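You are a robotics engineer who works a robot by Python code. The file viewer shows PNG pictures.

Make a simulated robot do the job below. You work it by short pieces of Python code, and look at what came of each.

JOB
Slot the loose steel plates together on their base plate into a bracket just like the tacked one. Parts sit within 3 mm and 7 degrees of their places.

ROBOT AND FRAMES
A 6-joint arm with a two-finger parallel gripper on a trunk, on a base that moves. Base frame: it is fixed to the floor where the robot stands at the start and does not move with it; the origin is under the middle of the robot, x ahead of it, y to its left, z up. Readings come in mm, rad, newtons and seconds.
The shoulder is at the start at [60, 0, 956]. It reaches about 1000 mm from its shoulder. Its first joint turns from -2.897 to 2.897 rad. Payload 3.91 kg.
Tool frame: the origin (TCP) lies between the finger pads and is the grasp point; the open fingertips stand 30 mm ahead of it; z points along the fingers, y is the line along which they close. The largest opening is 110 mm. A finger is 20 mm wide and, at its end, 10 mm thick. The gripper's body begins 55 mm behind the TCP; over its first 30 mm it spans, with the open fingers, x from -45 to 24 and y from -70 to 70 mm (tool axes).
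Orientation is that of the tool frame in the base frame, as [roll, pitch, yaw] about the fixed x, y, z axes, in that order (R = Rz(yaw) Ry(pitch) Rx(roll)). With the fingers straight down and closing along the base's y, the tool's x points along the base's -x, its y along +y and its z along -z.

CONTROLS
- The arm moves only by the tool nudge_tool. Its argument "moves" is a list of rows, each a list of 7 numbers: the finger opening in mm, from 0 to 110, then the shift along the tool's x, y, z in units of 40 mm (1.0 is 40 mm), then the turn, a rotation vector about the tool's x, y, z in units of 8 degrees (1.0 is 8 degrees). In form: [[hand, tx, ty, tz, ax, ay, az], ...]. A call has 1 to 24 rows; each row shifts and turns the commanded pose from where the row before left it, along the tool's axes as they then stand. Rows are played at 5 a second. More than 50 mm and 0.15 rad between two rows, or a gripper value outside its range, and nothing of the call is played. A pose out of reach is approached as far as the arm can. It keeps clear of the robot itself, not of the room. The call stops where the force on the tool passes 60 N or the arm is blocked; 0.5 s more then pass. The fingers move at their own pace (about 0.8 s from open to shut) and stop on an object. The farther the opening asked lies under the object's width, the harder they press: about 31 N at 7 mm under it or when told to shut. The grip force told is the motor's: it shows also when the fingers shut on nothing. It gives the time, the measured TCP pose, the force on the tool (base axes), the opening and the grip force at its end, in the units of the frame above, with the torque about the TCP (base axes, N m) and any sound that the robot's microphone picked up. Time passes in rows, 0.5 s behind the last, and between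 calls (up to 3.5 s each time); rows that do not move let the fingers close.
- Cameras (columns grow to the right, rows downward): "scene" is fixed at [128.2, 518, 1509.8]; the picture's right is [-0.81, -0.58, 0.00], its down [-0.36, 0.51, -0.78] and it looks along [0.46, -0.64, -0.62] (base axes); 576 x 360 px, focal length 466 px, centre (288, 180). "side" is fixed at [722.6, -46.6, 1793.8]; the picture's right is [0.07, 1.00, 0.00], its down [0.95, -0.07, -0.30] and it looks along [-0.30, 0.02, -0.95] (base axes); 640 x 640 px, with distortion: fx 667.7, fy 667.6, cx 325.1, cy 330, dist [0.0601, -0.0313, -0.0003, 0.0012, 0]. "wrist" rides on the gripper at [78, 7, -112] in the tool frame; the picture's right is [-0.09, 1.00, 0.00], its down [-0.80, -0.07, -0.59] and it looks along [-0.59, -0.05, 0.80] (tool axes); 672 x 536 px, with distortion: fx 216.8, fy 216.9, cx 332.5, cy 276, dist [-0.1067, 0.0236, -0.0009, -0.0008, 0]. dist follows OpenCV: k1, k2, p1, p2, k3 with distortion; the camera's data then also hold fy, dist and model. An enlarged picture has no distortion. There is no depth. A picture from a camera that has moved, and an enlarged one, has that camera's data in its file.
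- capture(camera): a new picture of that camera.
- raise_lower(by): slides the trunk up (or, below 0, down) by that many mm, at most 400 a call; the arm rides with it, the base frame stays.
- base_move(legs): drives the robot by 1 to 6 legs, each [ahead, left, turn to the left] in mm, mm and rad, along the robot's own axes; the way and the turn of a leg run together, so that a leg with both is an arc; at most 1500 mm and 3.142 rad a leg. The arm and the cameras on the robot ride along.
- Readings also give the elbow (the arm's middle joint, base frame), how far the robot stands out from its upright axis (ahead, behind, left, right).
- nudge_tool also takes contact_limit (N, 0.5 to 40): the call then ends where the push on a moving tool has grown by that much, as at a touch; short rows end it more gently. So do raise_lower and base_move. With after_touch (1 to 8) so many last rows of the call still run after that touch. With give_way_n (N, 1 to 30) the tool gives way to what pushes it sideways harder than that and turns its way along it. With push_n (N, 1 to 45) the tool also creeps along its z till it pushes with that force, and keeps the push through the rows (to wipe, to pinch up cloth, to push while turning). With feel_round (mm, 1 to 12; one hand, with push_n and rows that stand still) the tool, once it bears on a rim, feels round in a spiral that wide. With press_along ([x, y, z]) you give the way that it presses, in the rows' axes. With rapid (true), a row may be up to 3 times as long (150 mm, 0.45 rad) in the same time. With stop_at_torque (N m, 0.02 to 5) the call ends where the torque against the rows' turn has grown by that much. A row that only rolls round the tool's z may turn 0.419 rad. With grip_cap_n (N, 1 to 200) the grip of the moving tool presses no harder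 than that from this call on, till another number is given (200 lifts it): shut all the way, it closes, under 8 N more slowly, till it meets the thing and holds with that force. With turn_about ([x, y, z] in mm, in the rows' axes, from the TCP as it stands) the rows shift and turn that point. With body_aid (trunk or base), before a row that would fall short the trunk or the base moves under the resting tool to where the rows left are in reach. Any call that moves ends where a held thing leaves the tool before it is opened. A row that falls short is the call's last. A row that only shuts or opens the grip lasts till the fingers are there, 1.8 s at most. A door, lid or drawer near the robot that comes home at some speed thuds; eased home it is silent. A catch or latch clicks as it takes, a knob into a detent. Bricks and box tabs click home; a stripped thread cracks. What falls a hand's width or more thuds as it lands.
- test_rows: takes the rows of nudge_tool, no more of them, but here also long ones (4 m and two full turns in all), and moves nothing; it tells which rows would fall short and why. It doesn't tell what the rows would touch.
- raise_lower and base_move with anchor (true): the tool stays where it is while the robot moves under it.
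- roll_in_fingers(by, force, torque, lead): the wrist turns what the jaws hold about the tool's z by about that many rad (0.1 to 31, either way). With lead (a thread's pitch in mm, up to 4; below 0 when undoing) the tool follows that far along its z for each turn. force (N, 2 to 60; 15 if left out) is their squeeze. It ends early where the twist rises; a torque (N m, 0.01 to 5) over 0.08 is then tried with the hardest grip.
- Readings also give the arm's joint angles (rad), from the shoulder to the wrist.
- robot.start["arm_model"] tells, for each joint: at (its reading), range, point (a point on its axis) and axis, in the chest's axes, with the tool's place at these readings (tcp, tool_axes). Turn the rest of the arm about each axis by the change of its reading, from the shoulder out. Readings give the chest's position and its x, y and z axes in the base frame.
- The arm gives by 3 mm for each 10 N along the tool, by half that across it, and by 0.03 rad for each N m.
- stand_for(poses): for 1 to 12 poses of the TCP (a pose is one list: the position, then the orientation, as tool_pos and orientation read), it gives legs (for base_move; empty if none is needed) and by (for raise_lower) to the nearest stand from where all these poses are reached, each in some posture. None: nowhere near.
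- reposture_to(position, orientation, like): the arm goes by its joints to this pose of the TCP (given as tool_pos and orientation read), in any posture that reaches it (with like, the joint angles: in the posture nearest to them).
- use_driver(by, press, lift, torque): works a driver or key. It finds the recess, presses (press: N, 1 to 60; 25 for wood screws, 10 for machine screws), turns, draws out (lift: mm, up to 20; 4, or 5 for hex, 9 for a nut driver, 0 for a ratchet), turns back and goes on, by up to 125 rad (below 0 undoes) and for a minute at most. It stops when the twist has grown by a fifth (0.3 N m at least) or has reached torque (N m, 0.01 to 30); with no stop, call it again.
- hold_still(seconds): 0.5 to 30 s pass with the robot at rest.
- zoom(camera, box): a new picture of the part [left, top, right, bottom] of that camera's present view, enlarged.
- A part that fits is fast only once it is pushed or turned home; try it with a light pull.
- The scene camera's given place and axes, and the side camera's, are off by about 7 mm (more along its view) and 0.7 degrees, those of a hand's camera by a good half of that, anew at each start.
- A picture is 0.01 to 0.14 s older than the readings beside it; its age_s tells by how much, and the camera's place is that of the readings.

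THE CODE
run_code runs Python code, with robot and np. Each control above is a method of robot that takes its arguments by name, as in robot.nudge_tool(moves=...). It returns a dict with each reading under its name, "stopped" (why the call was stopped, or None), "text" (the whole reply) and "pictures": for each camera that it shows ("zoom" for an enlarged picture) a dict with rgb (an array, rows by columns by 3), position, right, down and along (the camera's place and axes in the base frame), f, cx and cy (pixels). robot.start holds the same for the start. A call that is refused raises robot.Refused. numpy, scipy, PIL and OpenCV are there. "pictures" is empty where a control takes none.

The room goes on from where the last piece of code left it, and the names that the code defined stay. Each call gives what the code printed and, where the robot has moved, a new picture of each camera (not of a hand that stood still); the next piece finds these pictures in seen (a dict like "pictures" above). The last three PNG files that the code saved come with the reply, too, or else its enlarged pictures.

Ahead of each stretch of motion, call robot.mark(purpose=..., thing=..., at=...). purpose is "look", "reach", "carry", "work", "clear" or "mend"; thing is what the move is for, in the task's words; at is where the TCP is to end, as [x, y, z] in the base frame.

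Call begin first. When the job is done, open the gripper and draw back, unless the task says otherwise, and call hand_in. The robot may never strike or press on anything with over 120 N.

Request:
begin()

```text
The code runs in /workdir/runs/start0.
time: 0.0
tool_pos: [363.1, -270.3, 1211.0]
orientation: [3.141, -0.001, -3.141]
contact_force: [0.1, 0.7, 0.2]
ft_torque: [0.01, 0.0, -0.01]
opening: 110.1
grasp_force: 0.0
joint angles: [0.567, 0.204, 0.0, 1.15, 0.0, 1.787, -0.567]
elbow: [92.4, -18.3, 1386.6]
trunk travel left (down, up): [-371.0, 169.0]
robot x, y, heading: [-1.8, -1.1, -0.001]
stands out: [448.0, 280.0, 280.0, 341.0]
chest position: [-0.2, 0.1, 956.0]
chest axes: [[1.0, 0.0, -0.0003], [0.0, 1.0, 0.0006], [0.0003, -0.0006, 1.0]]
at 0 s; pictures: scene, wrist, side
```

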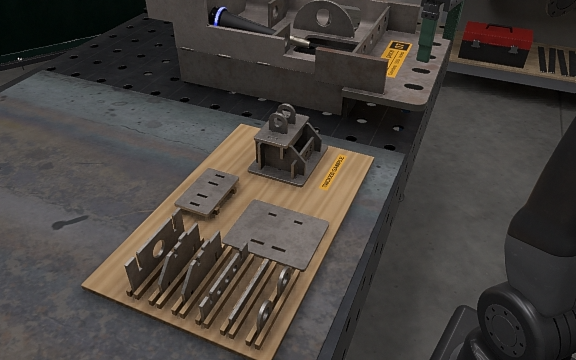

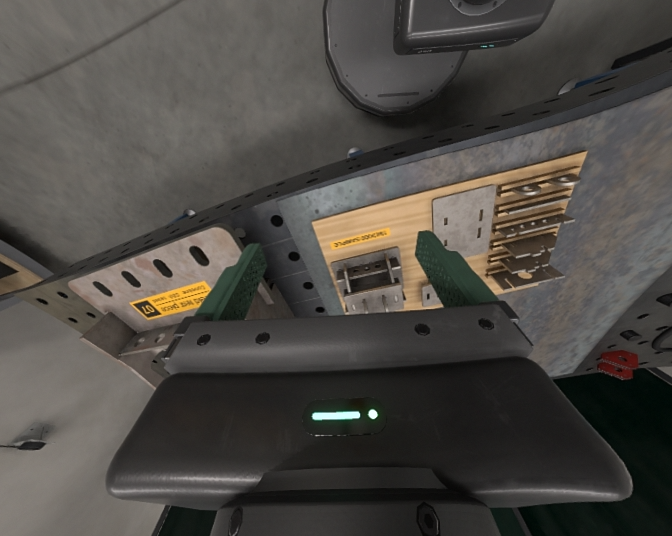

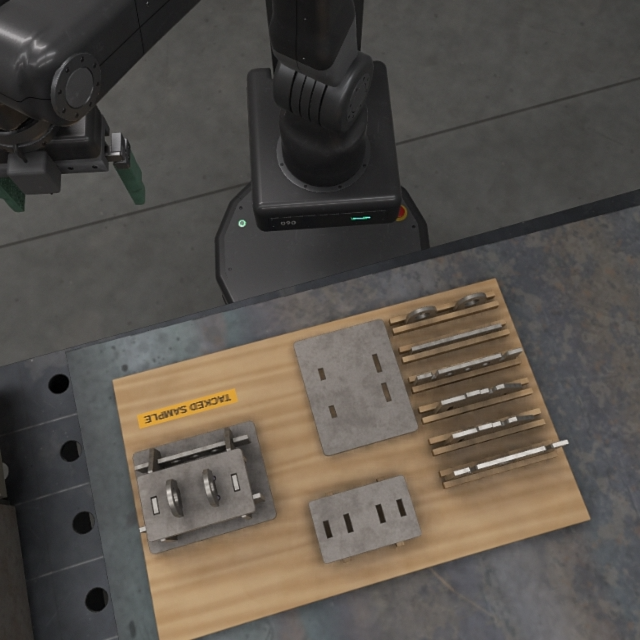

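```python
from PIL import Image
print(robot.start.keys())
for k,v in robot.start['pictures'].items():
    print(k,{a:b for a,b in v.items() if a!='rgb'})
print(robot.start['arm_model'])
def Z(cam,box,name):
    r=robot.zoom(camera=cam,box=box)
    p=r['pictures']['zoom']
    Image.fromarray(p['rgb']).save(name+'.png')
    print(name,p['rgb'].shape,{a:b for a,b in p.items() if a!='rgb'})
    return p
z1=Z('scene',[235,95,345,195],'z1')
z2=Z('scene',[110,195,310,355],'z2')
z3=Z('side',[120,410,290,570],'z3')
```

```text
dict_keys(['stopped', 'text', 'time', 'tool_pos', 'orientation', 'contact_force', 'ft_torque', 'opening', 'grasp_force', 'joint angles', 'elbow', 'trunk travel left (down, up)', 'robot x, y, heading', 'stands out', 'chest position', 'chest axes', 'pictures', 'arm_model'])
scene {'position': array([ 128.2,  518. , 1509.8]), 'right': array([-0.8135, -0.5815,  0.    ]), 'down': array([-0.3609,  0.505 , -0.784 ]), 'along': array([ 0.4559, -0.6379, -0.6207]), 'f': 465.8, 'cx': 288.0, 'cy': 180.0, 'age_s': 0.112}
wrist {'position': array([ 285.3, -263.7, 1322.1]), 'right': array([0.0888, 0.996 , 0.0013]), 'down': array([ 0.8016, -0.0722,  0.5936]), 'along': array([ 0.5913, -0.0517, -0.8048]), 'f': 216.8, 'cx': 332.5, 'cy': 276.0, 'fy': 216.9, 'dist': array([-0.1067,  0.0236, -0.0009, -0.0008,  0.    ]), 'model': 'radial', 'age_s': 0.116}
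side {'position': array([ 722.6,  -46.6, 1793.8]), 'right': array([0.0724, 0.9974, 0.    ]), 'down': array([ 0.9508, -0.069 , -0.3021]), 'along': array([-0.3013,  0.0219, -0.9533]), 'f': 667.7, 'cx': 325.1, 'cy': 330.0, 'fy': 667.6, 'dist': array([ 0.0601, -0.0313, -0.0003,  0.0012,  0.    ]), 'model': 'radial', 'age_s': 0.105}
{'at': [0.56758, 0.20385, 0.0, 1.14965, 0.0, 1.78809, -0.56741], 'range': [[-2.86234, 2.86234], [-1.46608, 2.05949], [0.0, 0.0], [0.03491, 2.6529], [-2.86234, 2.86234], [-2.00713, 2.00713], [-3.00197, 3.00197]], 'point': [[59.8, 0.5, -179.9], [59.7, 0.6, 0.1], [81.7, -13.4, 126.5], [91.7, -19.6, 431.4], [195.6, -85.9, 407.5], [362.2, -269.2, 460.4], [362.2, -269.3, 390.4]], 'axis': [[0.0003, -0.0006, -1.0], [0.5375, 0.8432, -0.0004], [0.0, 0.0, 0.0], [0.5375, 0.8432, -0.0004], [0.8234, -0.5248, 0.2161], [0.5375, 0.8432, -0.0004], [0.0003, -0.0007, -1.0]], 'slides': [False, False, False, False, False, False, False], 'tcp': [362.3, -269.4, 255.4], 'tool_axes': [[-1.0, 0.0001, -0.0003], [0.0001, 1.0, -0.0007], [0.0003, -0.0007, -1.0]]}
z1 (360, 576, 3) {'position': array([ 128.2,  518. , 1509.8]), 'right': array([-0.8135, -0.5815,  0.    ]), 'down': array([-0.3609,  0.505 , -0.784 ]), 'along': array([ 0.4559, -0.6379, -0.6207]), 'f': 1676.7, 'cx': 280.8, 'cy': 306.0, 'age_s': 0.112}
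z2 (360, 576, 3) {'position': array([ 128.2,  518. , 1509.8]), 'right': array([-0.8135, -0.5815,  0.    ]), 'down': array([-0.3609,  0.505 , -0.784 ]), 'along': array([ 0.4559, -0.6379, -0.6207]), 'f': 1048.0, 'cx': 463.5, 'cy': -33.8, 'age_s': 0.112}
z3 (640, 640, 3) {'position': array([ 722.6,  -46.6, 1793.8]), 'right': array([0.0724, 0.9974, 0.    ]), 'down': array([ 0.9508, -0.069 , -0.3021]), 'along': array([-0.3013,  0.0219, -0.9533]), 'f': 2527.0, 'cx': 772.3, 'cy': -281.9, 'age_s': 0.105}
at 0 s; pictures: z1.png, z2.png, z3.png
```

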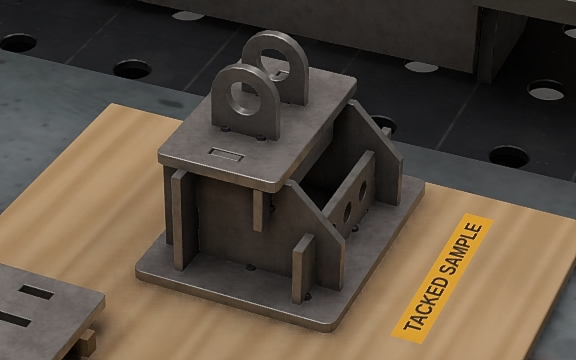

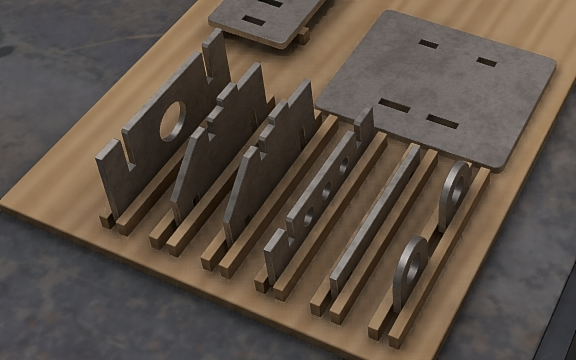

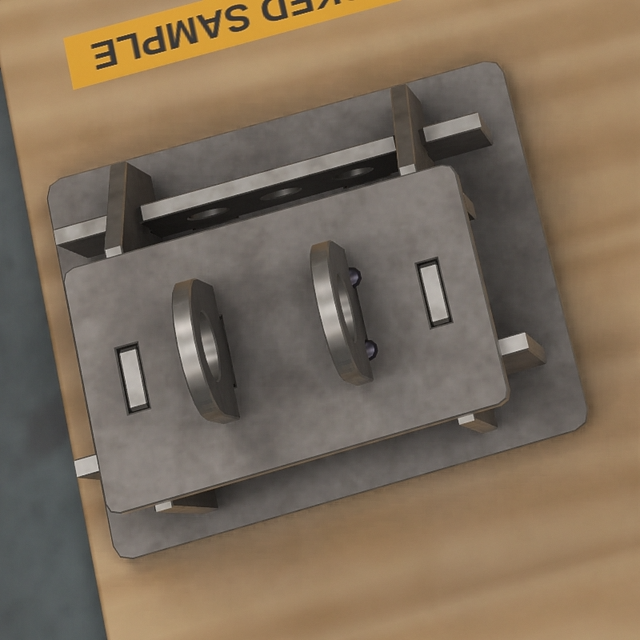

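```python
z4=Z('side',[380,280,590,490],'z4')
z5=Z('side',[280,310,430,460],'z5')
z6=Z('side',[300,460,430,590],'z6')
```

```text
z4 (640, 640, 3) {'position': array([ 722.6,  -46.6, 1793.8]), 'right': array([0.0724, 0.9974, 0.    ]), 'down': array([ 0.9508, -0.069 , -0.3021]), 'along': array([-0.3013,  0.0219, -0.9533]), 'f': 2040.8, 'cx': -164.3, 'cy': 152.5, 'age_s': 0.105}
z5 (640, 640, 3) {'position': array([ 722.6,  -46.6, 1793.8]), 'right': array([0.0724, 0.9974, 0.    ]), 'down': array([ 0.9508, -0.069 , -0.3021]), 'along': array([-0.3013,  0.0219, -0.9533]), 'f': 2852.4, 'cx': 192.6, 'cy': 85.6, 'age_s': 0.105}
z6 (640, 640, 3) {'position': array([ 722.6,  -46.6, 1793.8]), 'right': array([0.0724, 0.9974, 0.    ]), 'down': array([ 0.9508, -0.069 , -0.3021]), 'along': array([-0.3013,  0.0219, -0.9533]), 'f': 3298.7, 'cx': 123.9, 'cy': -637.3, 'age_s': 0.105}
at 0 s; pictures: z4.png, z5.png, z6.png
```

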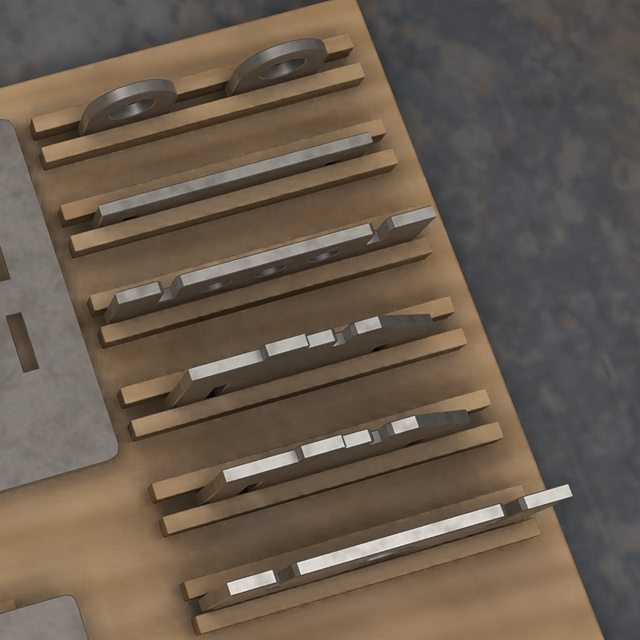

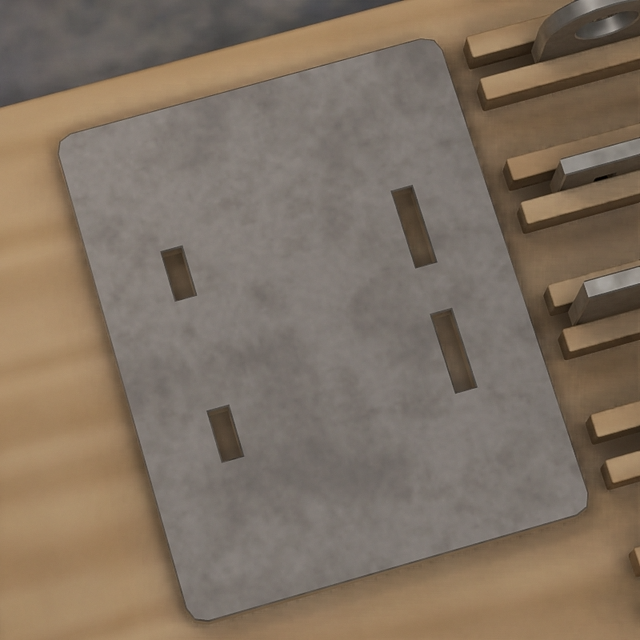

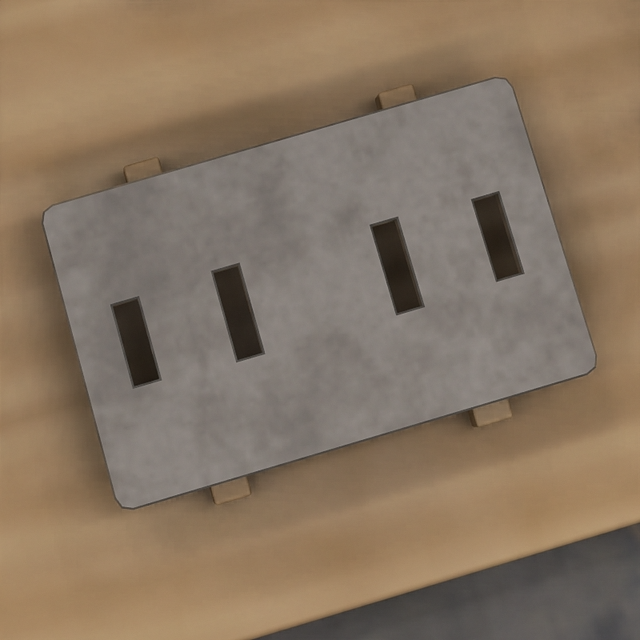

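```python
z7=Z('wrist',[315,230,425,320],'z7')
z8=Z('wrist',[470,160,610,300],'z8')
z9=Z('scene',[115,205,235,305],'z9')
```

```text
z7 (538, 672, 3) {'position': array([ 285.3, -263.7, 1322.1]), 'right': array([0.0888, 0.996 , 0.0013]), 'down': array([ 0.8016, -0.0722,  0.5936]), 'along': array([ 0.5913, -0.0517, -0.8048]), 'f': 1263.8, 'cx': 110.4, 'cy': 274.2, 'age_s': 0.116}
z8 (538, 672, 3) {'position': array([ 285.3, -263.7, 1322.1]), 'right': array([0.0888, 0.996 , 0.0013]), 'down': array([ 0.8016, -0.0722,  0.5936]), 'along': array([ 0.5913, -0.0517, -0.8048]), 'f': 732.4, 'cx': -442.6, 'cy': 443.5, 'age_s': 0.116}
z9 (360, 576, 3) {'position': array([ 128.2,  518. , 1509.8]), 'right': array([-0.8135, -0.5815,  0.    ]), 'down': array([-0.3609,  0.505 , -0.784 ]), 'along': array([ 0.4559, -0.6379, -0.6207]), 'f': 1676.7, 'cx': 694.8, 'cy': -90.0, 'age_s': 0.112}
at 0 s; pictures: z7.png, z8.png, z9.png
```

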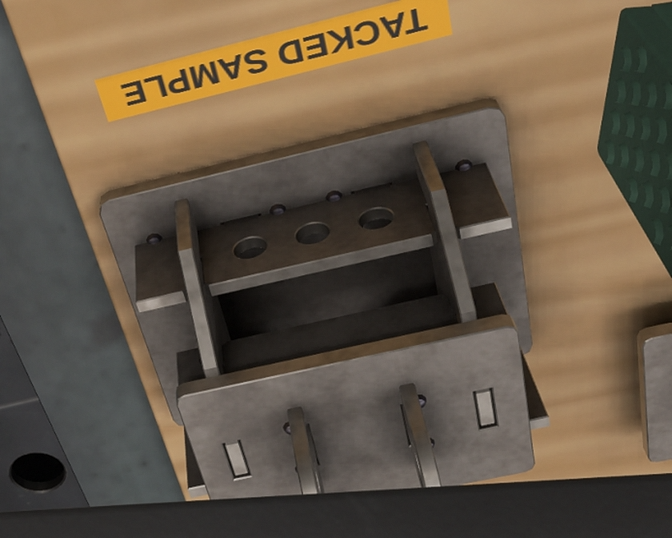

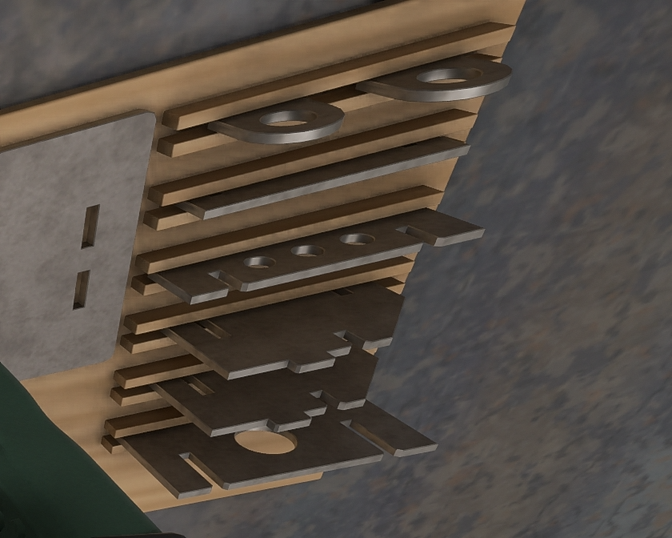

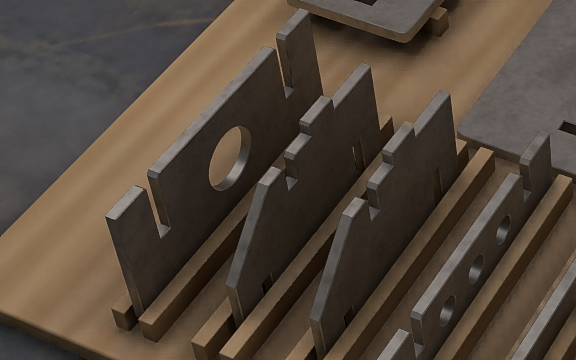

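```python
import cv2, pickle
from scipy.spatial.transform import Rotation as Rot
from scipy.optimize import least_squares
np.set_printoptions(precision=2,suppress=True,linewidth=160)
def Rc(p): return np.stack([p['right'],p['down'],p['along']],1)
def ray(p,uv):
    d=Rc(p)@np.array([(uv[0]-p['cx'])/p['f'],(uv[1]-p['cy'])/p['f'],1.0]); return np.array(p['position']),d/np.linalg.norm(d)
def tri(obs):
    A=np.zeros((3,3));b=np.zeros(3)
    rs=[ray(p,uv) for p,uv in obs]
    for o,d in rs:
        M=np.eye(3)-np.outer(d,d);A+=M;b+=M@o
    X=np.linalg.solve(A,b)
    return X,[round(float(np.linalg.norm(np.cross(X-o,d))),1) for o,d in rs]
# base slots centres
print(tri([(z5,(414,226)),(z2,(443,122)),(z8,(90,226))]))
print(tri([(z5,(453,351)),(z2,(394,105)),(z8,(81,289))]))
print(tri([(z5,(179,273)),(z2,(486,62))]))
print(tri([(z5,(225,434)),(z2,(428,44))]))
# sample top tab
print(tri([(z3,(435,293)),(z1,(226,155)),(z7,(486,408))]))
a=Z('scene',[245,100,335,156],'a');b=Z('scene',[240,135,336,195],'b');c=Z('scene',[190,235,300,345],'c')
```

```text
(array([482.34,  47.48, 878.05]), [5.7, 3.7, 8.4])
(array([525.75,  56.23, 878.29]), [5.5, 4.4, 8.7])
(array([497.96, -34.26, 877.63]), [0.7, 0.7])
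(array([552.69, -23.1 , 877.96]), [0.8, 0.8])
(array([ 642.6 , -148.36,  953.86]), [3.4, 4.6, 7.0])
a (360, 576, 3) {'position': array([ 128.2,  518. , 1509.8]), 'right': array([-0.81, -0.58,  0.  ]), 'down': array([-0.36,  0.51, -0.78]), 'along': array([ 0.46, -0.64, -0.62]), 'f': 2980.8, 'cx': 275.2, 'cy': 512.8, 'age_s': 0.112}
b (360, 576, 3) {'position': array([ 128.2,  518. , 1509.8]), 'right': array([-0.81, -0.58,  0.  ]), 'down': array([-0.36,  0.51, -0.78]), 'along': array([ 0.46, -0.64, -0.62]), 'f': 2794.5, 'cx': 288.0, 'cy': 270.0, 'age_s': 0.112}
c (360, 576, 3) {'position': array([ 128.2,  518. , 1509.8]), 'right': array([-0.81, -0.58,  0.  ]), 'down': array([-0.36,  0.51, -0.78]), 'along': array([ 0.46, -0.64, -0.62]), 'f': 1524.3, 'cx': 428.7, 'cy': -180.0, 'age_s': 0.112}
at 0 s; pictures: a.png, b.png, c.png
```

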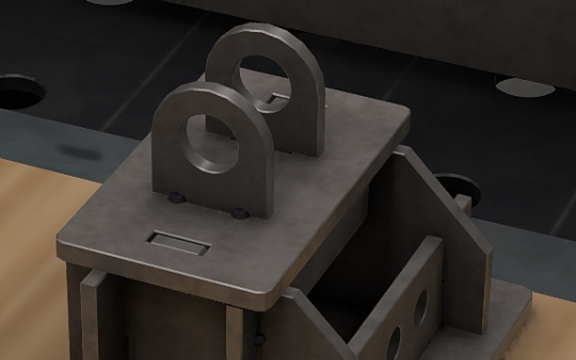

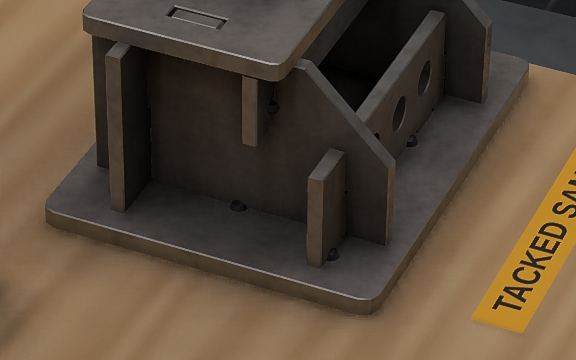

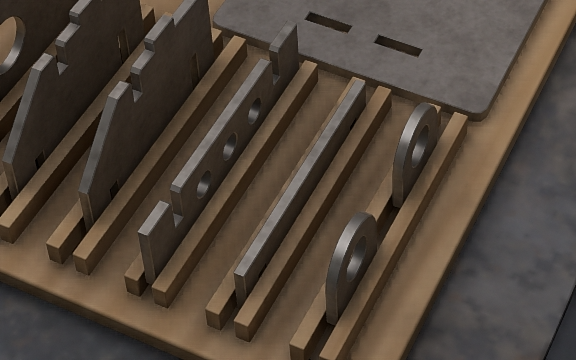

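```python
np.set_printoptions(precision=3,suppress=True,linewidth=160)
import time
SZ={'scene':(576,360),'side':(640,640),'wrist':(672,536)}
def mosaic(cam,box,k=6,ov=0.85):
    W,H=SZ[cam]; w,h=W/k,H/k
    nx=max(1,int(np.ceil((box[2]-box[0]-w)/(w*ov)))+1); ny=max(1,int(np.ceil((box[3]-box[1]-h)/(h*ov)))+1)
    xs=np.linspace(box[0],box[2]-w,nx) if nx>1 else [(box[0]+box[2]-w)/2]
    ys=np.linspace(box[1],box[3]-h,ny) if ny>1 else [(box[1]+box[3]-h)/2]
    ps=[]
    for y in ys:
        for x in xs:
            x=float(np.clip(x,0,W-w));y=float(np.clip(y,0,H-h))
            ps.append(robot.zoom(camera=cam,box=[int(round(x)),int(round(y)),int(round(x+w)),int(round(y+h))])['pictures']['zoom'])
    f=max(p['f'] for p in ps)
    x0=min(-p['cx']/p['f'] for p in ps);x1=max((p['rgb'].shape[1]-p['cx'])/p['f'] for p in ps)
    y0=min(-p['cy']/p['f'] for p in ps);y1=max((p['rgb'].shape[0]-p['cy'])/p['f'] for p in ps)
    Wm,Hm=int((x1-x0)*f),int((y1-y0)*f);cx,cy=-x0*f,-y0*f
    acc=np.zeros((Hm,Wm,3),np.float32);wt=np.zeros((Hm,Wm),np.float32)
    for p in ps:
        s=f/p['f']
        M=np.array([[s,0,s*(0.5-p['cx'])+cx-0.5],[0,s,s*(0.5-p['cy'])+cy-0.5]])
        hh,ww=p['rgb'].shape[:2]
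        m=np.minimum.outer(np.minimum(np.arange(hh),np.arange(hh)[::-1]),np.minimum(np.arange(ww),np.arange(ww)[::-1])).astype(np.float32)
        m=np.clip((m-1)/30,0,1)
        mm=cv2.warpAffine(m,M,(Wm,Hm))
        acc+=cv2.warpAffine(p['rgb'].astype(np.float32),M,(Wm,Hm),flags=cv2.INTER_CUBIC)*mm[...,None];wt+=mm
    q={a:b for a,b in ps[0].items() if a!='rgb'}
    q.update(rgb=np.clip(acc/np.maximum(wt,1e-6)[...,None],0,255).astype(np.uint8),f=f,cx=cx,cy=cy,cam=cam)
    return q
t=time.time()
S0=mosaic('scene',[75,95,385,360]);D0=mosaic('side',[105,270,600,640]);W0=mosaic('wrist',[300,140,600,320])
print(time.time()-t)
for n,q in [('S0',S0),('D0',D0),('W0',W0)]:
    Image.fromarray(q['rgb']).save(n+'.png');print(q['rgb'].shape,q['f'],q['cx'],q['cy'])
r=robot.capture(camera='wrist');print(r['text'])
```

```text
35.149701833724976
(1590, 1859, 3) 2794.5 1278.0 510.0
(2234, 2992, 3) 4059.4 1333.9202809789265 364.6569325522007
(1262, 2006, 3) 1279.5 206.50057846458972 930.7350431447747
taken
at 0 s; pictures: S0.png
```

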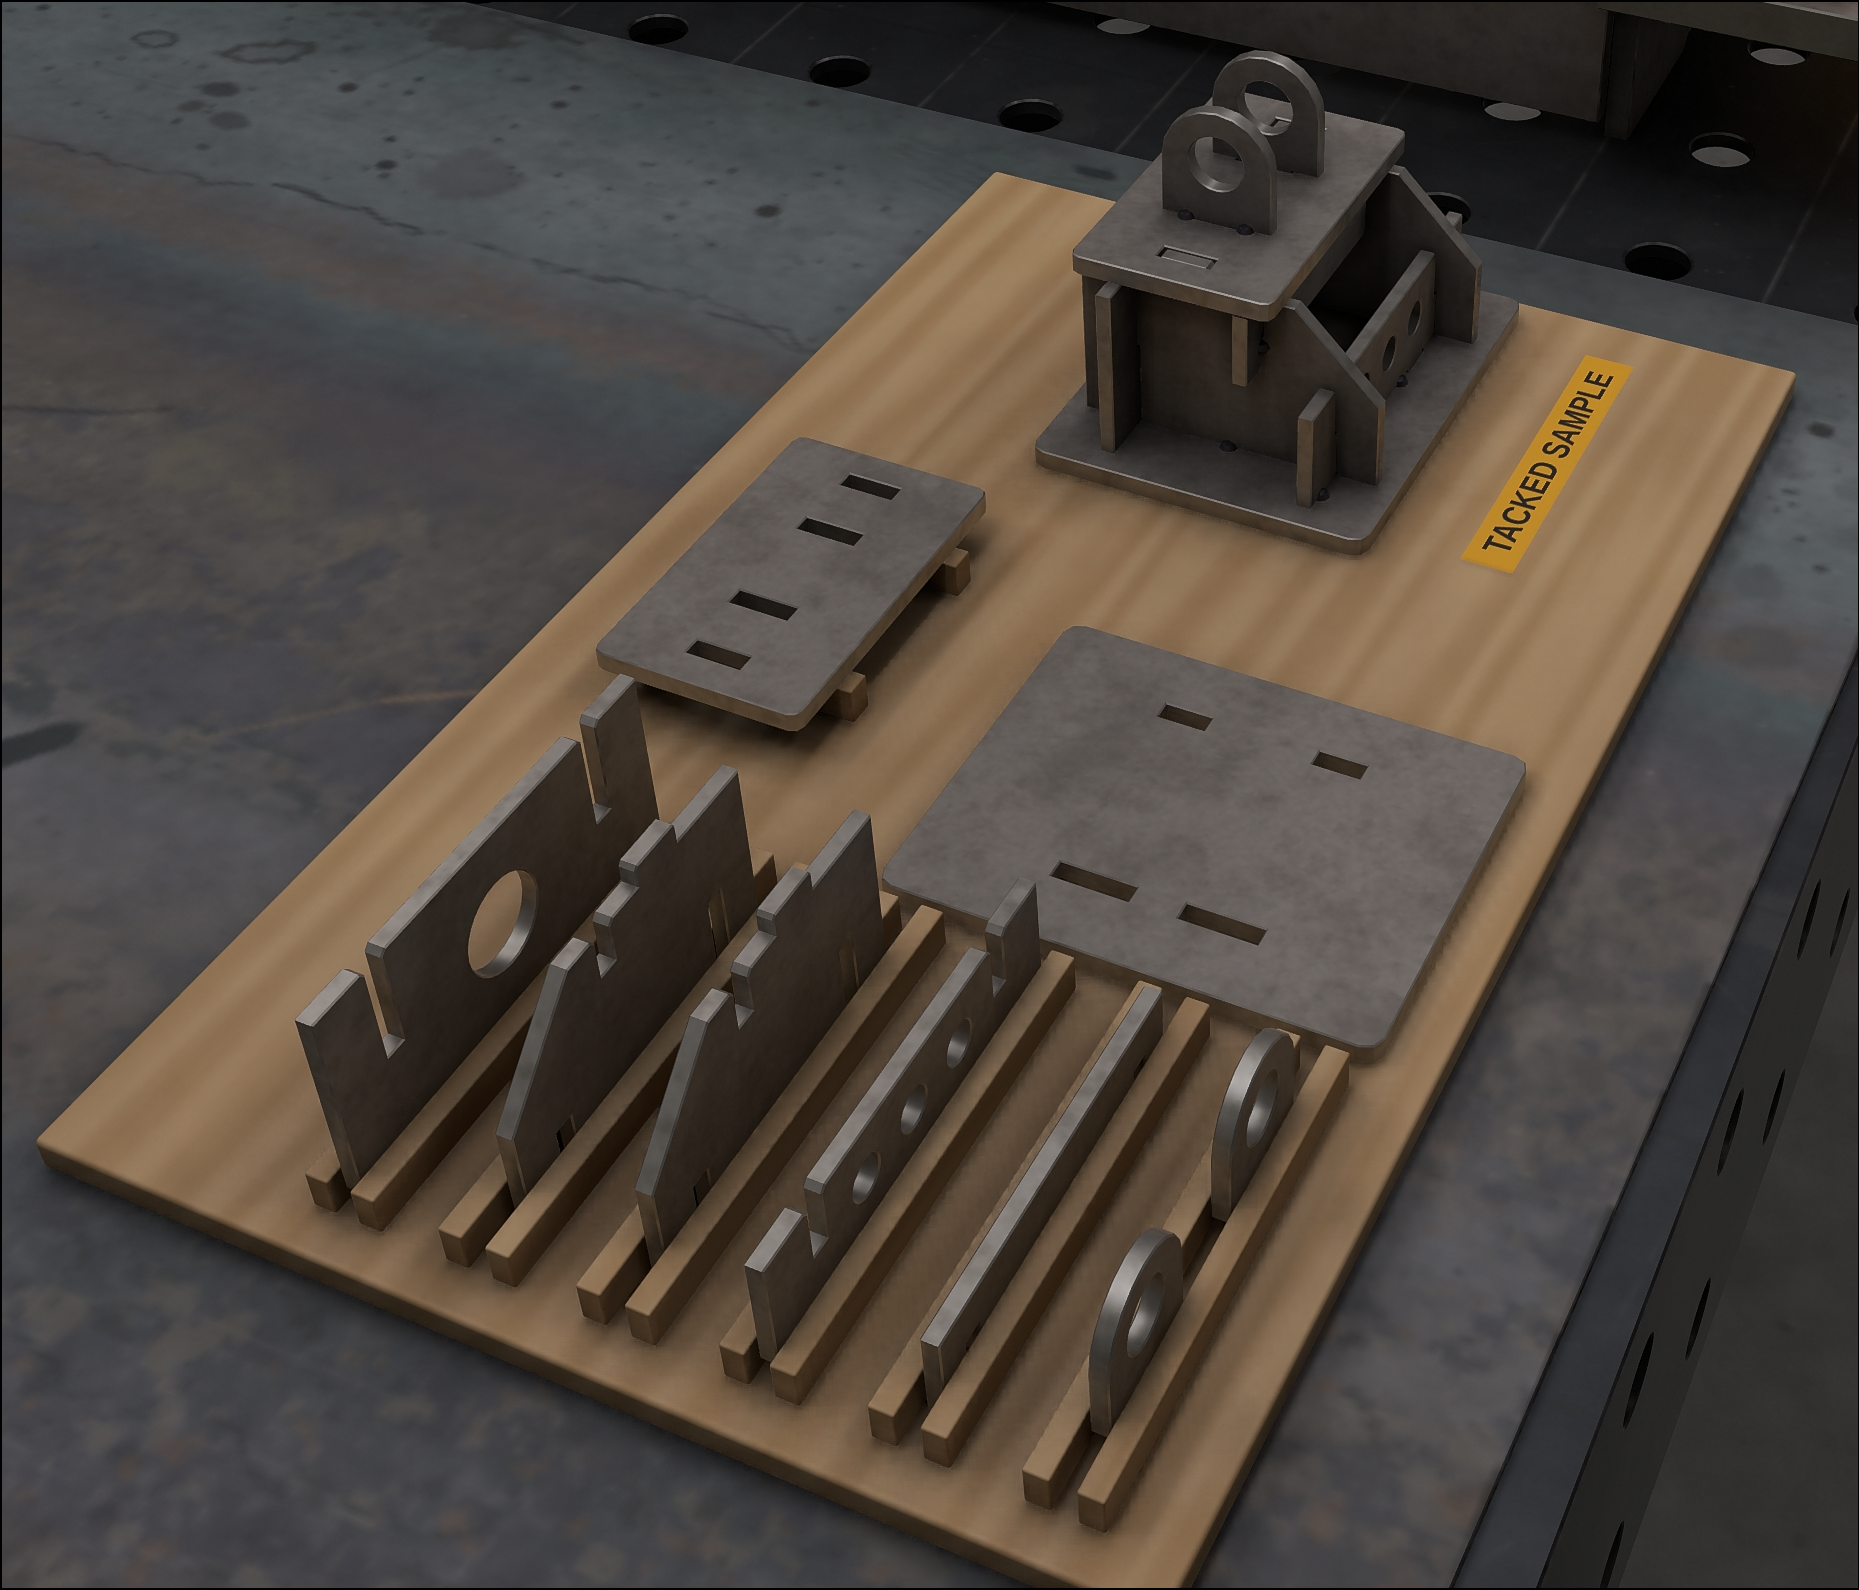

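View /workdir/runs/start0/D0.png

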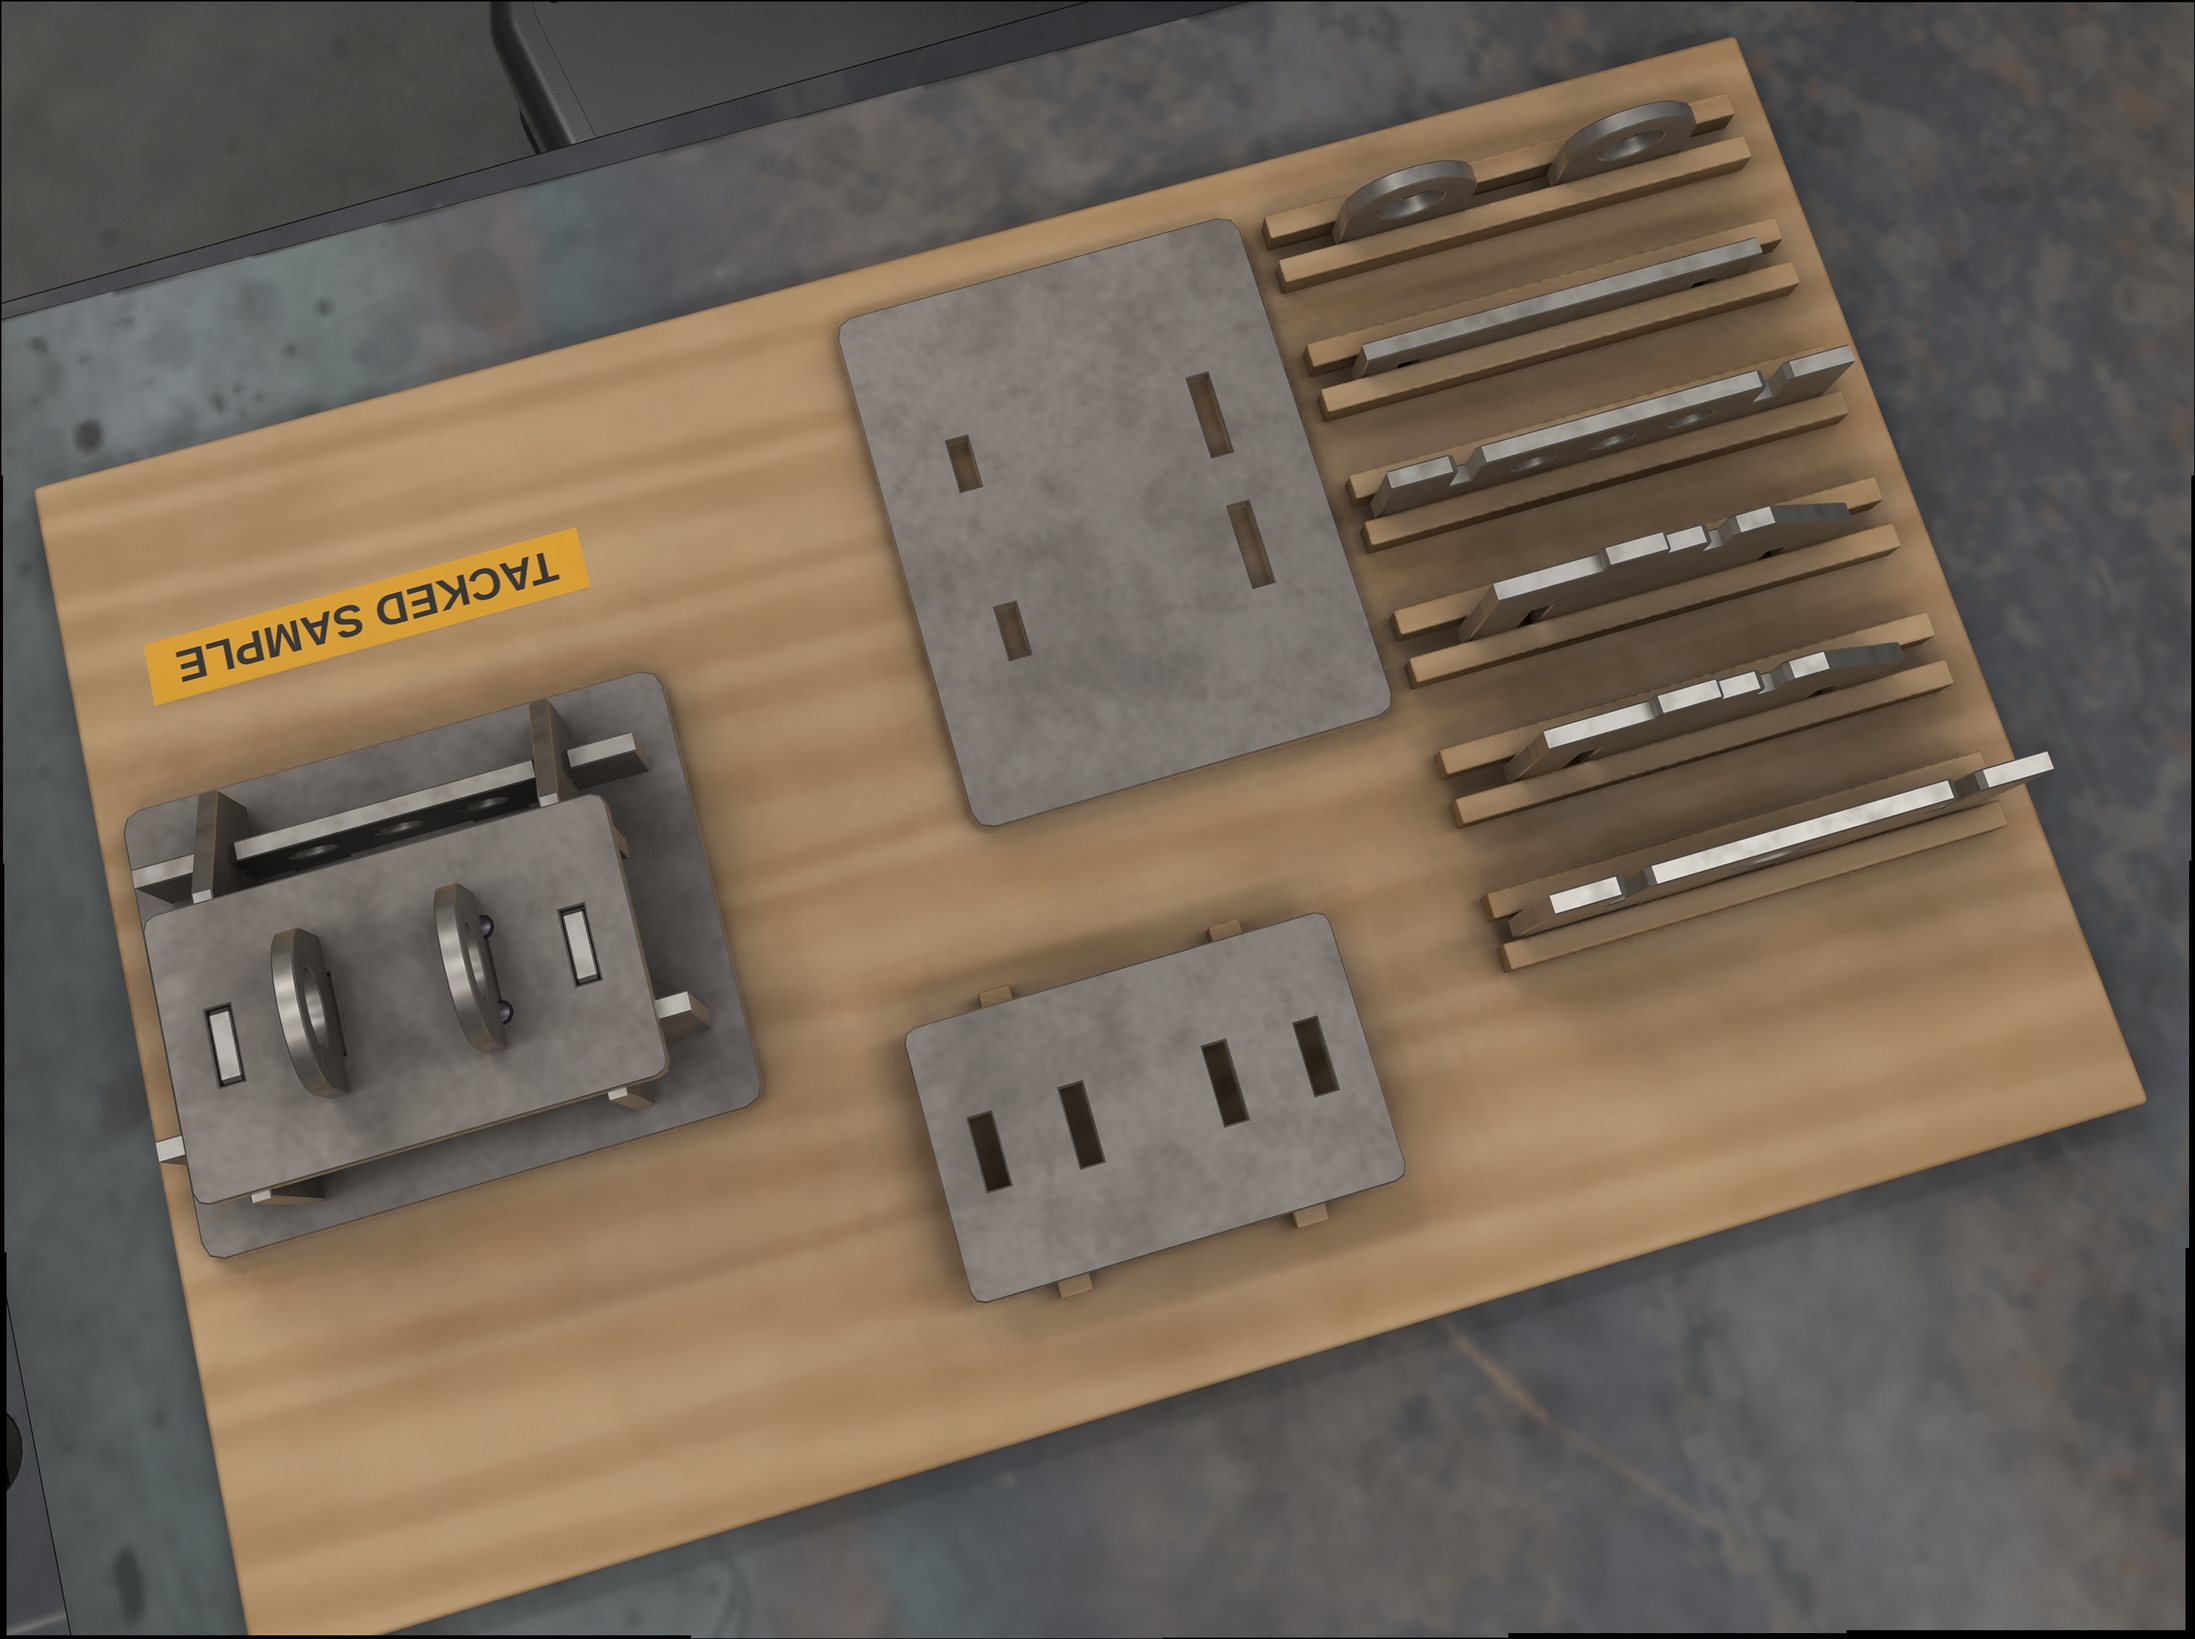

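View /workdir/runs/start0/W0.png

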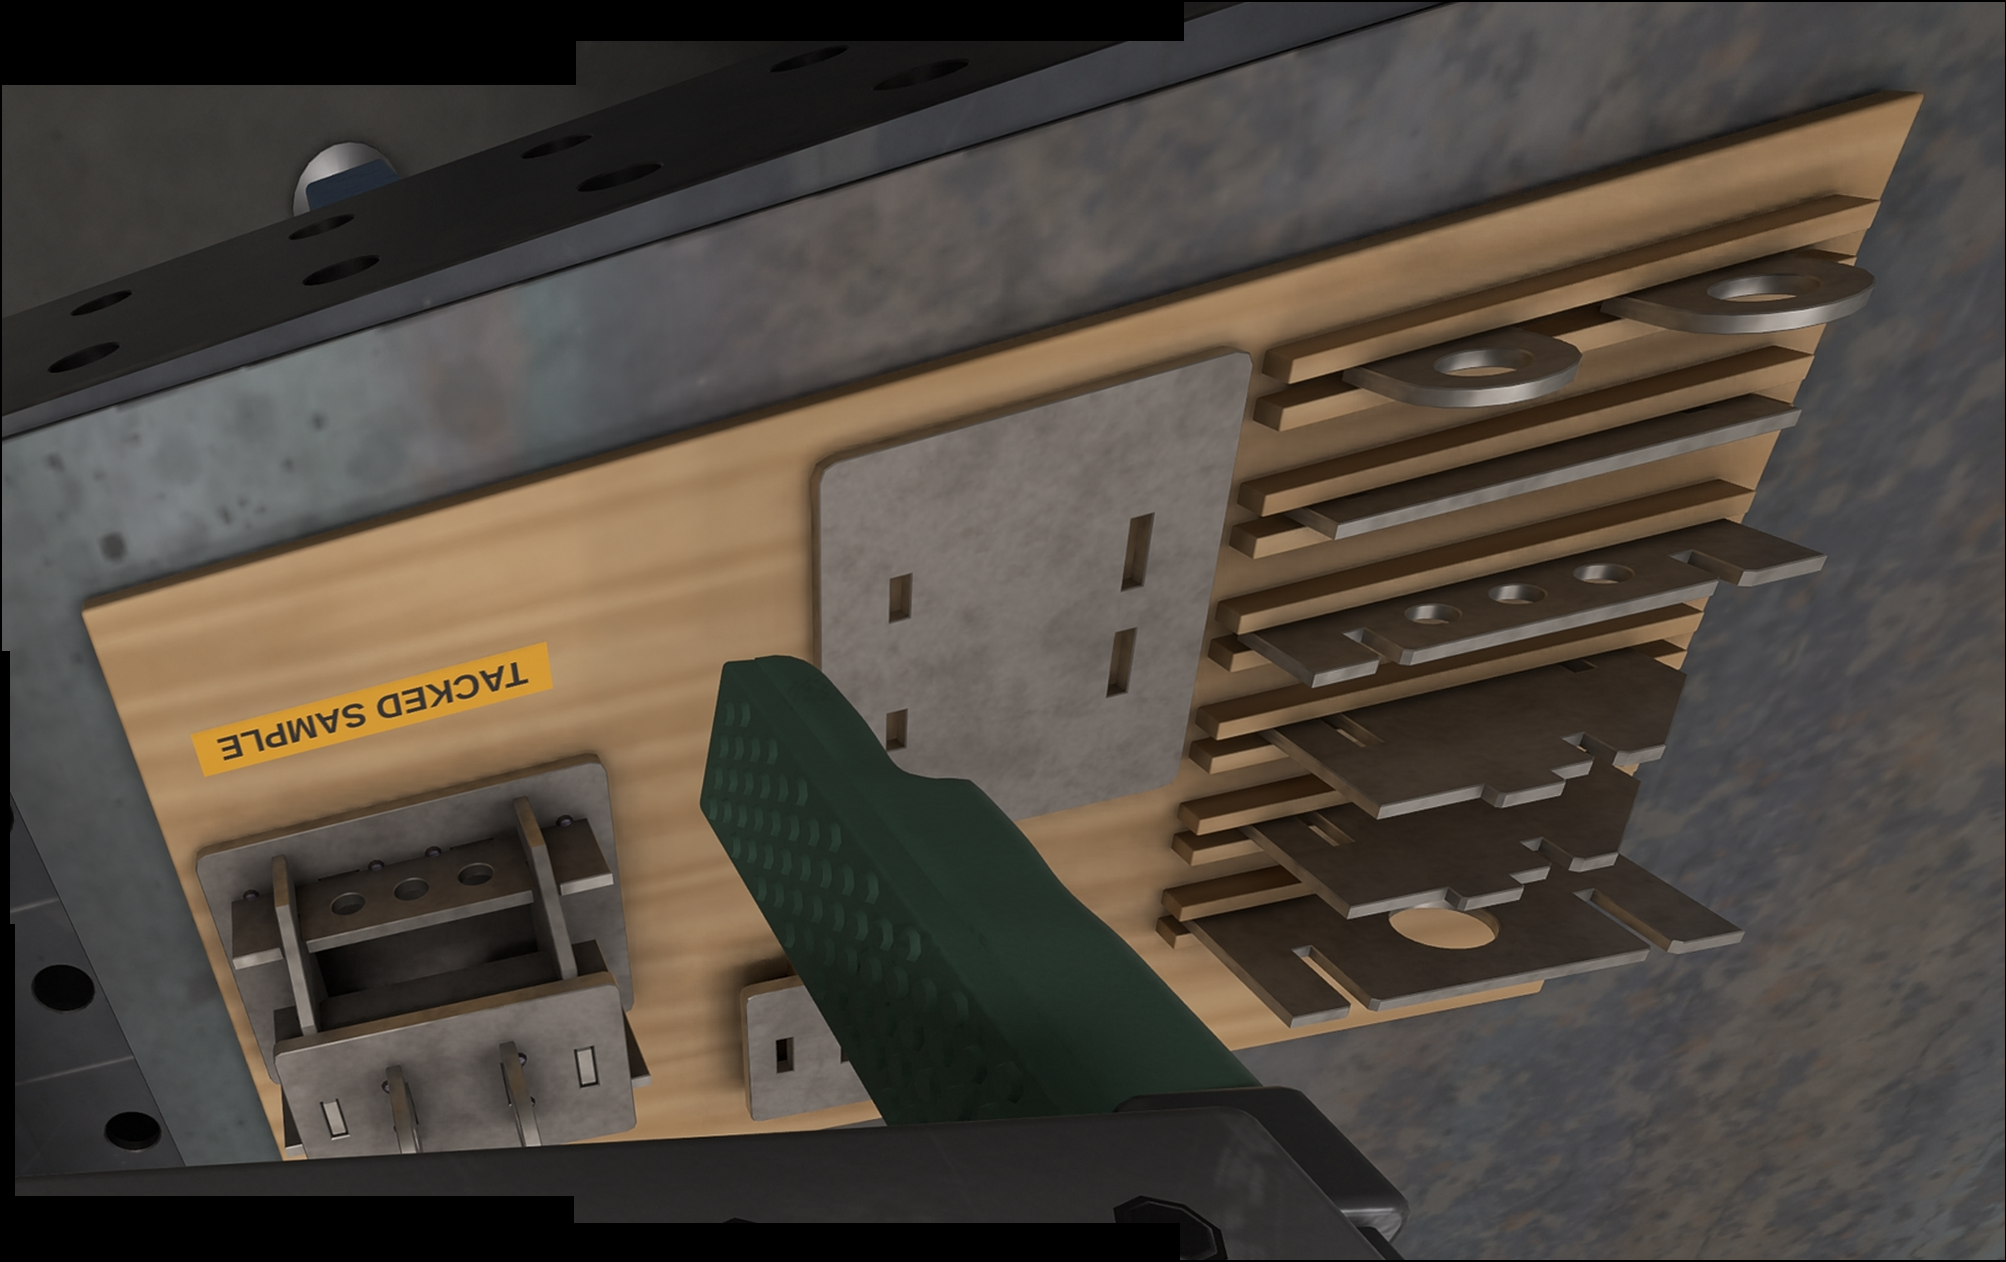

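```python
kD=2992/2213
P=[]
def add(n,d=None,s=None,w=None):
    o={}
    if d:o['D0']=np.array(d)*kD
    if s:o['S0']=np.array(s,float)
    if w:o['W0']=np.array(w,float)
    P.append((n,o))
for nm,ds,ss,ws in [
 ('LA',[(1196,381),(1219,375),(1244,456),(1221,462)],[(1267,931),(1258,945),(1178,918),(1187,905)],[(1131,517),(1154,512),(1143,586),(1121,591)]),
 ('LB',[(1237,510),(1260,504),(1286,587),(1263,593)],[(1138,888),(1129,902),(1051,875),(1061,862)],[(1115,632),(1137,627),(1128,693),(1106,698)]),
 ('SA',[(953,444),(976,438),(991,490),(968,496)],[(1368,767),(1361,779),(1311,763),(1319,752)],[(890,578),(912,573),(910,618),(889,623)]),
 ('SB',[(1002,611),(1025,605),(1040,660),(1017,666)],[(1213,719),(1205,731),(1158,716),(1166,704)],[(887,713),(907,708),(905,746),(886,751)]),
 ('lab',[(144,650),(581,531),(595,591),(156,711)],[(1632,367),(1513,573),(1462,559),(1586,355)],[(192,734),(548,641),(552,687),(204,777)]),
 ('T1',[(975,1126),(1000,1119),(1021,1195),(996,1202)],[(901,488),(892,500),(840,485),(849,473)],[(776,1040),(793,1036),(794,1070),(777,1074)]),
 ('T2',[(1066,1096),(1092,1088),(1115,1171),(1089,1179)],[(863,535),(854,546),(797,530),(807,518)],[None]*4),
 ('T3',[(1211,1054),(1236,1047),(1260,1129),(1234,1136)],[(798,608),(789,621),(730,603),(740,591)],[None]*4),
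 ('T4',[(1303,1030),(1328,1023),(1351,1098),(1326,1106)],[(751,657),(742,670),(687,653),(697,640)],[None]*4)]:
    for i in range(4): add(nm+str(i),ds[i],ss[i],ws[i])
add('bd0',(35,493),(1796,373),(82,610));add('bd1',(1749,37),None,(1924,95));add('bd2',(2165,1108),(37,1140))
add('tall+y-x',(2065,758),(310,1026),(1744,931));add('tall+y+x',(2071,774),(296,1020),(1741,940))
add('tall-y-x',(1563,903),(634,680),(1293,1019));add('tall-y+x',(1568,921),(622,676),(1291,1028))
add('low+y-x',(1864,348),(761,1273),(1827,557));add('low+y+x',(1869,363),(746,1267),(1822,570))
add('low-y-x',(1398,477),(1036,883),(1314,674));add('low-y+x',(1402,492),(1022,878),(1311,687))
add('bar+y-x',(1772,239),(937,1346),(1801,409));add('bar+y+x',(1777,254),(921,1340),(1795,423))
add('bar-y-x',(1375,349),(1162,990),(1337,524));add('bar-y+x',(1379,364),(1147,985),(1334,538))
add('s1-y-x',(1505,589),(870,815),(1380,808));add('s2-y-x',(1556,737),(737,770),(1350,909))
V={'S0':S0,'D0':D0,'W0':W0}
def proj(p,X,pos=None,R=None):
    pos=p['position'] if pos is None else pos;R=Rc(p) if R is None else R
    c=(np.asarray(X)-pos)@R
    return np.stack([p['f']*c[...,0]/c[...,2]+p['cx'],p['f']*c[...,1]/c[...,2]+p['cy']],-1)
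def orth(R): u,s,vt=np.linalg.svd(R);return u@vt
X0=np.array([tri([(V[k],uv) for k,uv in o.items()])[0] for n,o in P])
names=['S0','D0','W0'];sig={'S0':(5,0.008),'D0':(5,0.008),'W0':(2.5,0.004)}
def cams(x): return {k:(V[k]['position']+x[6*i:6*i+3],Rot.from_rotvec(x[6*i+3:6*i+6]).as_matrix()@orth(Rc(V[k]))) for i,k in enumerate(names)}
def res(x):
    C=cams(x);X=x[18:].reshape(-1,3);r=[]
    for (n,o),Xi in zip(P,X):
        for k,uv in o.items(): r+=list(proj(V[k],Xi,*C[k])-uv)
    for i,k in enumerate(names): r+=list(x[6*i:6*i+3]/sig[k][0])+list(x[6*i+3:6*i+6]/sig[k][1])
    for grp in [('LA','LB','SA','SB'),('lab','bd'),('T',)]:
        z=np.array([Xi[2] for (n,o),Xi in zip(P,X) if n.startswith(grp)]);r+=list((z-z.mean())/0.3)
    return np.array(r)
sol=least_squares(res,np.r_[np.zeros(18),X0.ravel()],x_scale='jac')
print(np.sqrt(np.mean(sol.fun**2)),sol.x[:18].reshape(3,6))
X=sol.x[18:].reshape(-1,3);PX={n:Xi for (n,o),Xi in zip(P,X)}
e=PX['bd1']-PX['bd0'];th=np.arctan2(-e[0],e[1]);print(np.degrees(th))
RB=Rot.from_euler('z',th).as_matrix();OB=np.mean([PX[n] for n in PX if n[:2] in('LA','LB','SA','SB')],0);print(OB)
for n in PX: print(n,((PX[n]-OB)@RB).round(1))
C0=cams(sol.x)
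```

```text
0.6598675781984549 [[ 0.427  2.382  3.056 -0.002  0.011 -0.008]
 [-4.837  1.194 -1.713  0.     0.01  -0.004]
 [ 1.103 -0.894 -0.336 -0.002 -0.003  0.003]]
11.245323457823227
[503.85   11.892 882.044]
LA0 [-35.5  35.9  -0.2]
LA1 [-35.4  43.2   0.1]
LA2 [-8.2 43.   0.1]
LA3 [-8.3 35.9 -0.3]
LB0 [ 8.  36.  -0.1]
LB1 [ 8.  43.3  0.1]
LB2 [35.2 43.2  0.2]
LB3 [35.2 36.  -0.1]
SA0 [-36.2 -43.3  -0.1]
SA1 [-36.2 -36.1   0.2]
SA2 [-18.7 -36.1   0.2]
SA3 [-18.8 -43.2  -0.1]
SB0 [ 19. -43.  -0.]
SB1 [ 19.  -35.8   0.1]
SB2 [ 36.4 -36.   -0.1]
SB3 [ 36.5 -43.1  -0.1]
lab0 [ -42.1 -300.8   -7.4]
lab1 [ -42.5 -162.4   -7.3]
lab2 [ -22.9 -162.7   -7.6]
lab3 [ -22.6 -301.    -7.5]
T10 [164.1 -92.   14. ]
T11 [164.  -84.6  13.9]
T12 [185.6 -84.6  13.8]
T13 [185.7 -91.9  13.9]
T20 [163.2 -64.4  13.7]
T21 [162.9 -56.7  14. ]
T22 [186.5 -56.8  13.7]
T23 [186.7 -64.5  13.6]
T30 [163.2 -20.8  13.9]
T31 [163.  -13.4  13.9]
T32 [186.6 -13.5  13.7]
T33 [186.6 -21.   13.6]
T40 [164.    6.9  13.9]
T41 [163.8  14.2  14. ]
T42 [185.5  14.3  13.8]
T43 [185.8   6.8  13.7]
bd0 [-101.2 -324.8   -7.9]
bd1 [-101.2  246.8   -7.6]
bd2 [252.7 247.1  -7.5]
tall+y-x [152.8 228.   68.2]
tall+y+x [157.3 228.1  68.4]
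tall-y-x [152.8  79.8  68.1]
tall-y+x [157.6  79.7  67.9]
low+y-x [ 19.3 228.   38.7]
low+y+x [ 23.8 228.   38.8]
low-y-x [19.2 79.6 38.4]
low-y+x [23.9 79.4 38.5]
bar+y-x [-25.3 219.1  21.8]
bar+y+x [-20.6 219.1  21.6]
bar-y-x [-25.2  88.5  21.5]
bar-y+x [-20.3  88.4  21.4]
s1-y-x [63.8 94.3 61.4]
s2-y-x [108.2  94.4  61.5]
at 0 s; pictures: none, as the robot has not moved
```

```python
from PIL import ImageDraw
def withcam(p,pos,R):
    q=dict(p);q.update(position=np.array(pos),right=R[:,0],down=R[:,1],along=R[:,2]);return q
Vc={k:withcam(V[k],*C0[k]) for k in V}
def B2W(x): return OB+np.asarray(x,float)@RB.T
def rect(p,o,e1,e2,r1,r2,s=6,grid=10,gam=0.6):
    u=np.arange(r1[0],r1[1],1/s);v=np.arange(r2[1],r2[0],-1/s)
    U,Vv=np.meshgrid(u,v);Xw=np.asarray(o)+U[...,None]*e1+Vv[...,None]*e2
    uv=proj(p,Xw).astype(np.float32)-0.5
    im=cv2.remap(p['rgb'],uv[...,0],uv[...,1],cv2.INTER_CUBIC)
    im=(255*(im/255.)**gam).astype(np.uint8)
    I=Image.fromarray(im);d=ImageDraw.Draw(I,'RGBA')
    if grid:
        for g in np.arange(np.ceil(r1[0]/grid)*grid,r1[1],grid):
            d.line([((g-r1[0])*s,0),((g-r1[0])*s,I.size[1])],fill=(0,255,255,60));d.text(((g-r1[0])*s+2,0),'%g'%g,fill=(255,255,0,255))
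        for g in np.arange(np.ceil(r2[0]/grid)*grid,r2[1],grid):
            d.line([(0,(r2[1]-g)*s),(I.size[0],(r2[1]-g)*s)],fill=(0,255,255,60));d.text((0,(r2[1]-g)*s-11),'%g'%g,fill=(255,255,0,255))
    return np.array(I)
def save(n,im): Image.fromarray(im).save(n+'.png')
ea,eb,ez=RB.T
rows=[]
for a,h in [(152.1,75),(63.2,75),(18.6,45),(-25.8,30),(-70.3,42)]:
    rows.append(np.hstack([rect(Vc[k],B2W([a,153.8,0]),eb,ez,(-80,80),(-10,h),s=5.5) for k in ('S0','W0')]))
save('r1',np.vstack(rows))
save('r2',np.hstack([rect(Vc['D0'],B2W([0,0,0]),eb,-ea,(-330,-160),(-170,0),s=5),rect(Vc['D0'],B2W([0,0,0]),eb,-ea,(-85,85),(-85,85),s=5)]))
```

```text
at 0 s; pictures: r1.png, r2.png
```

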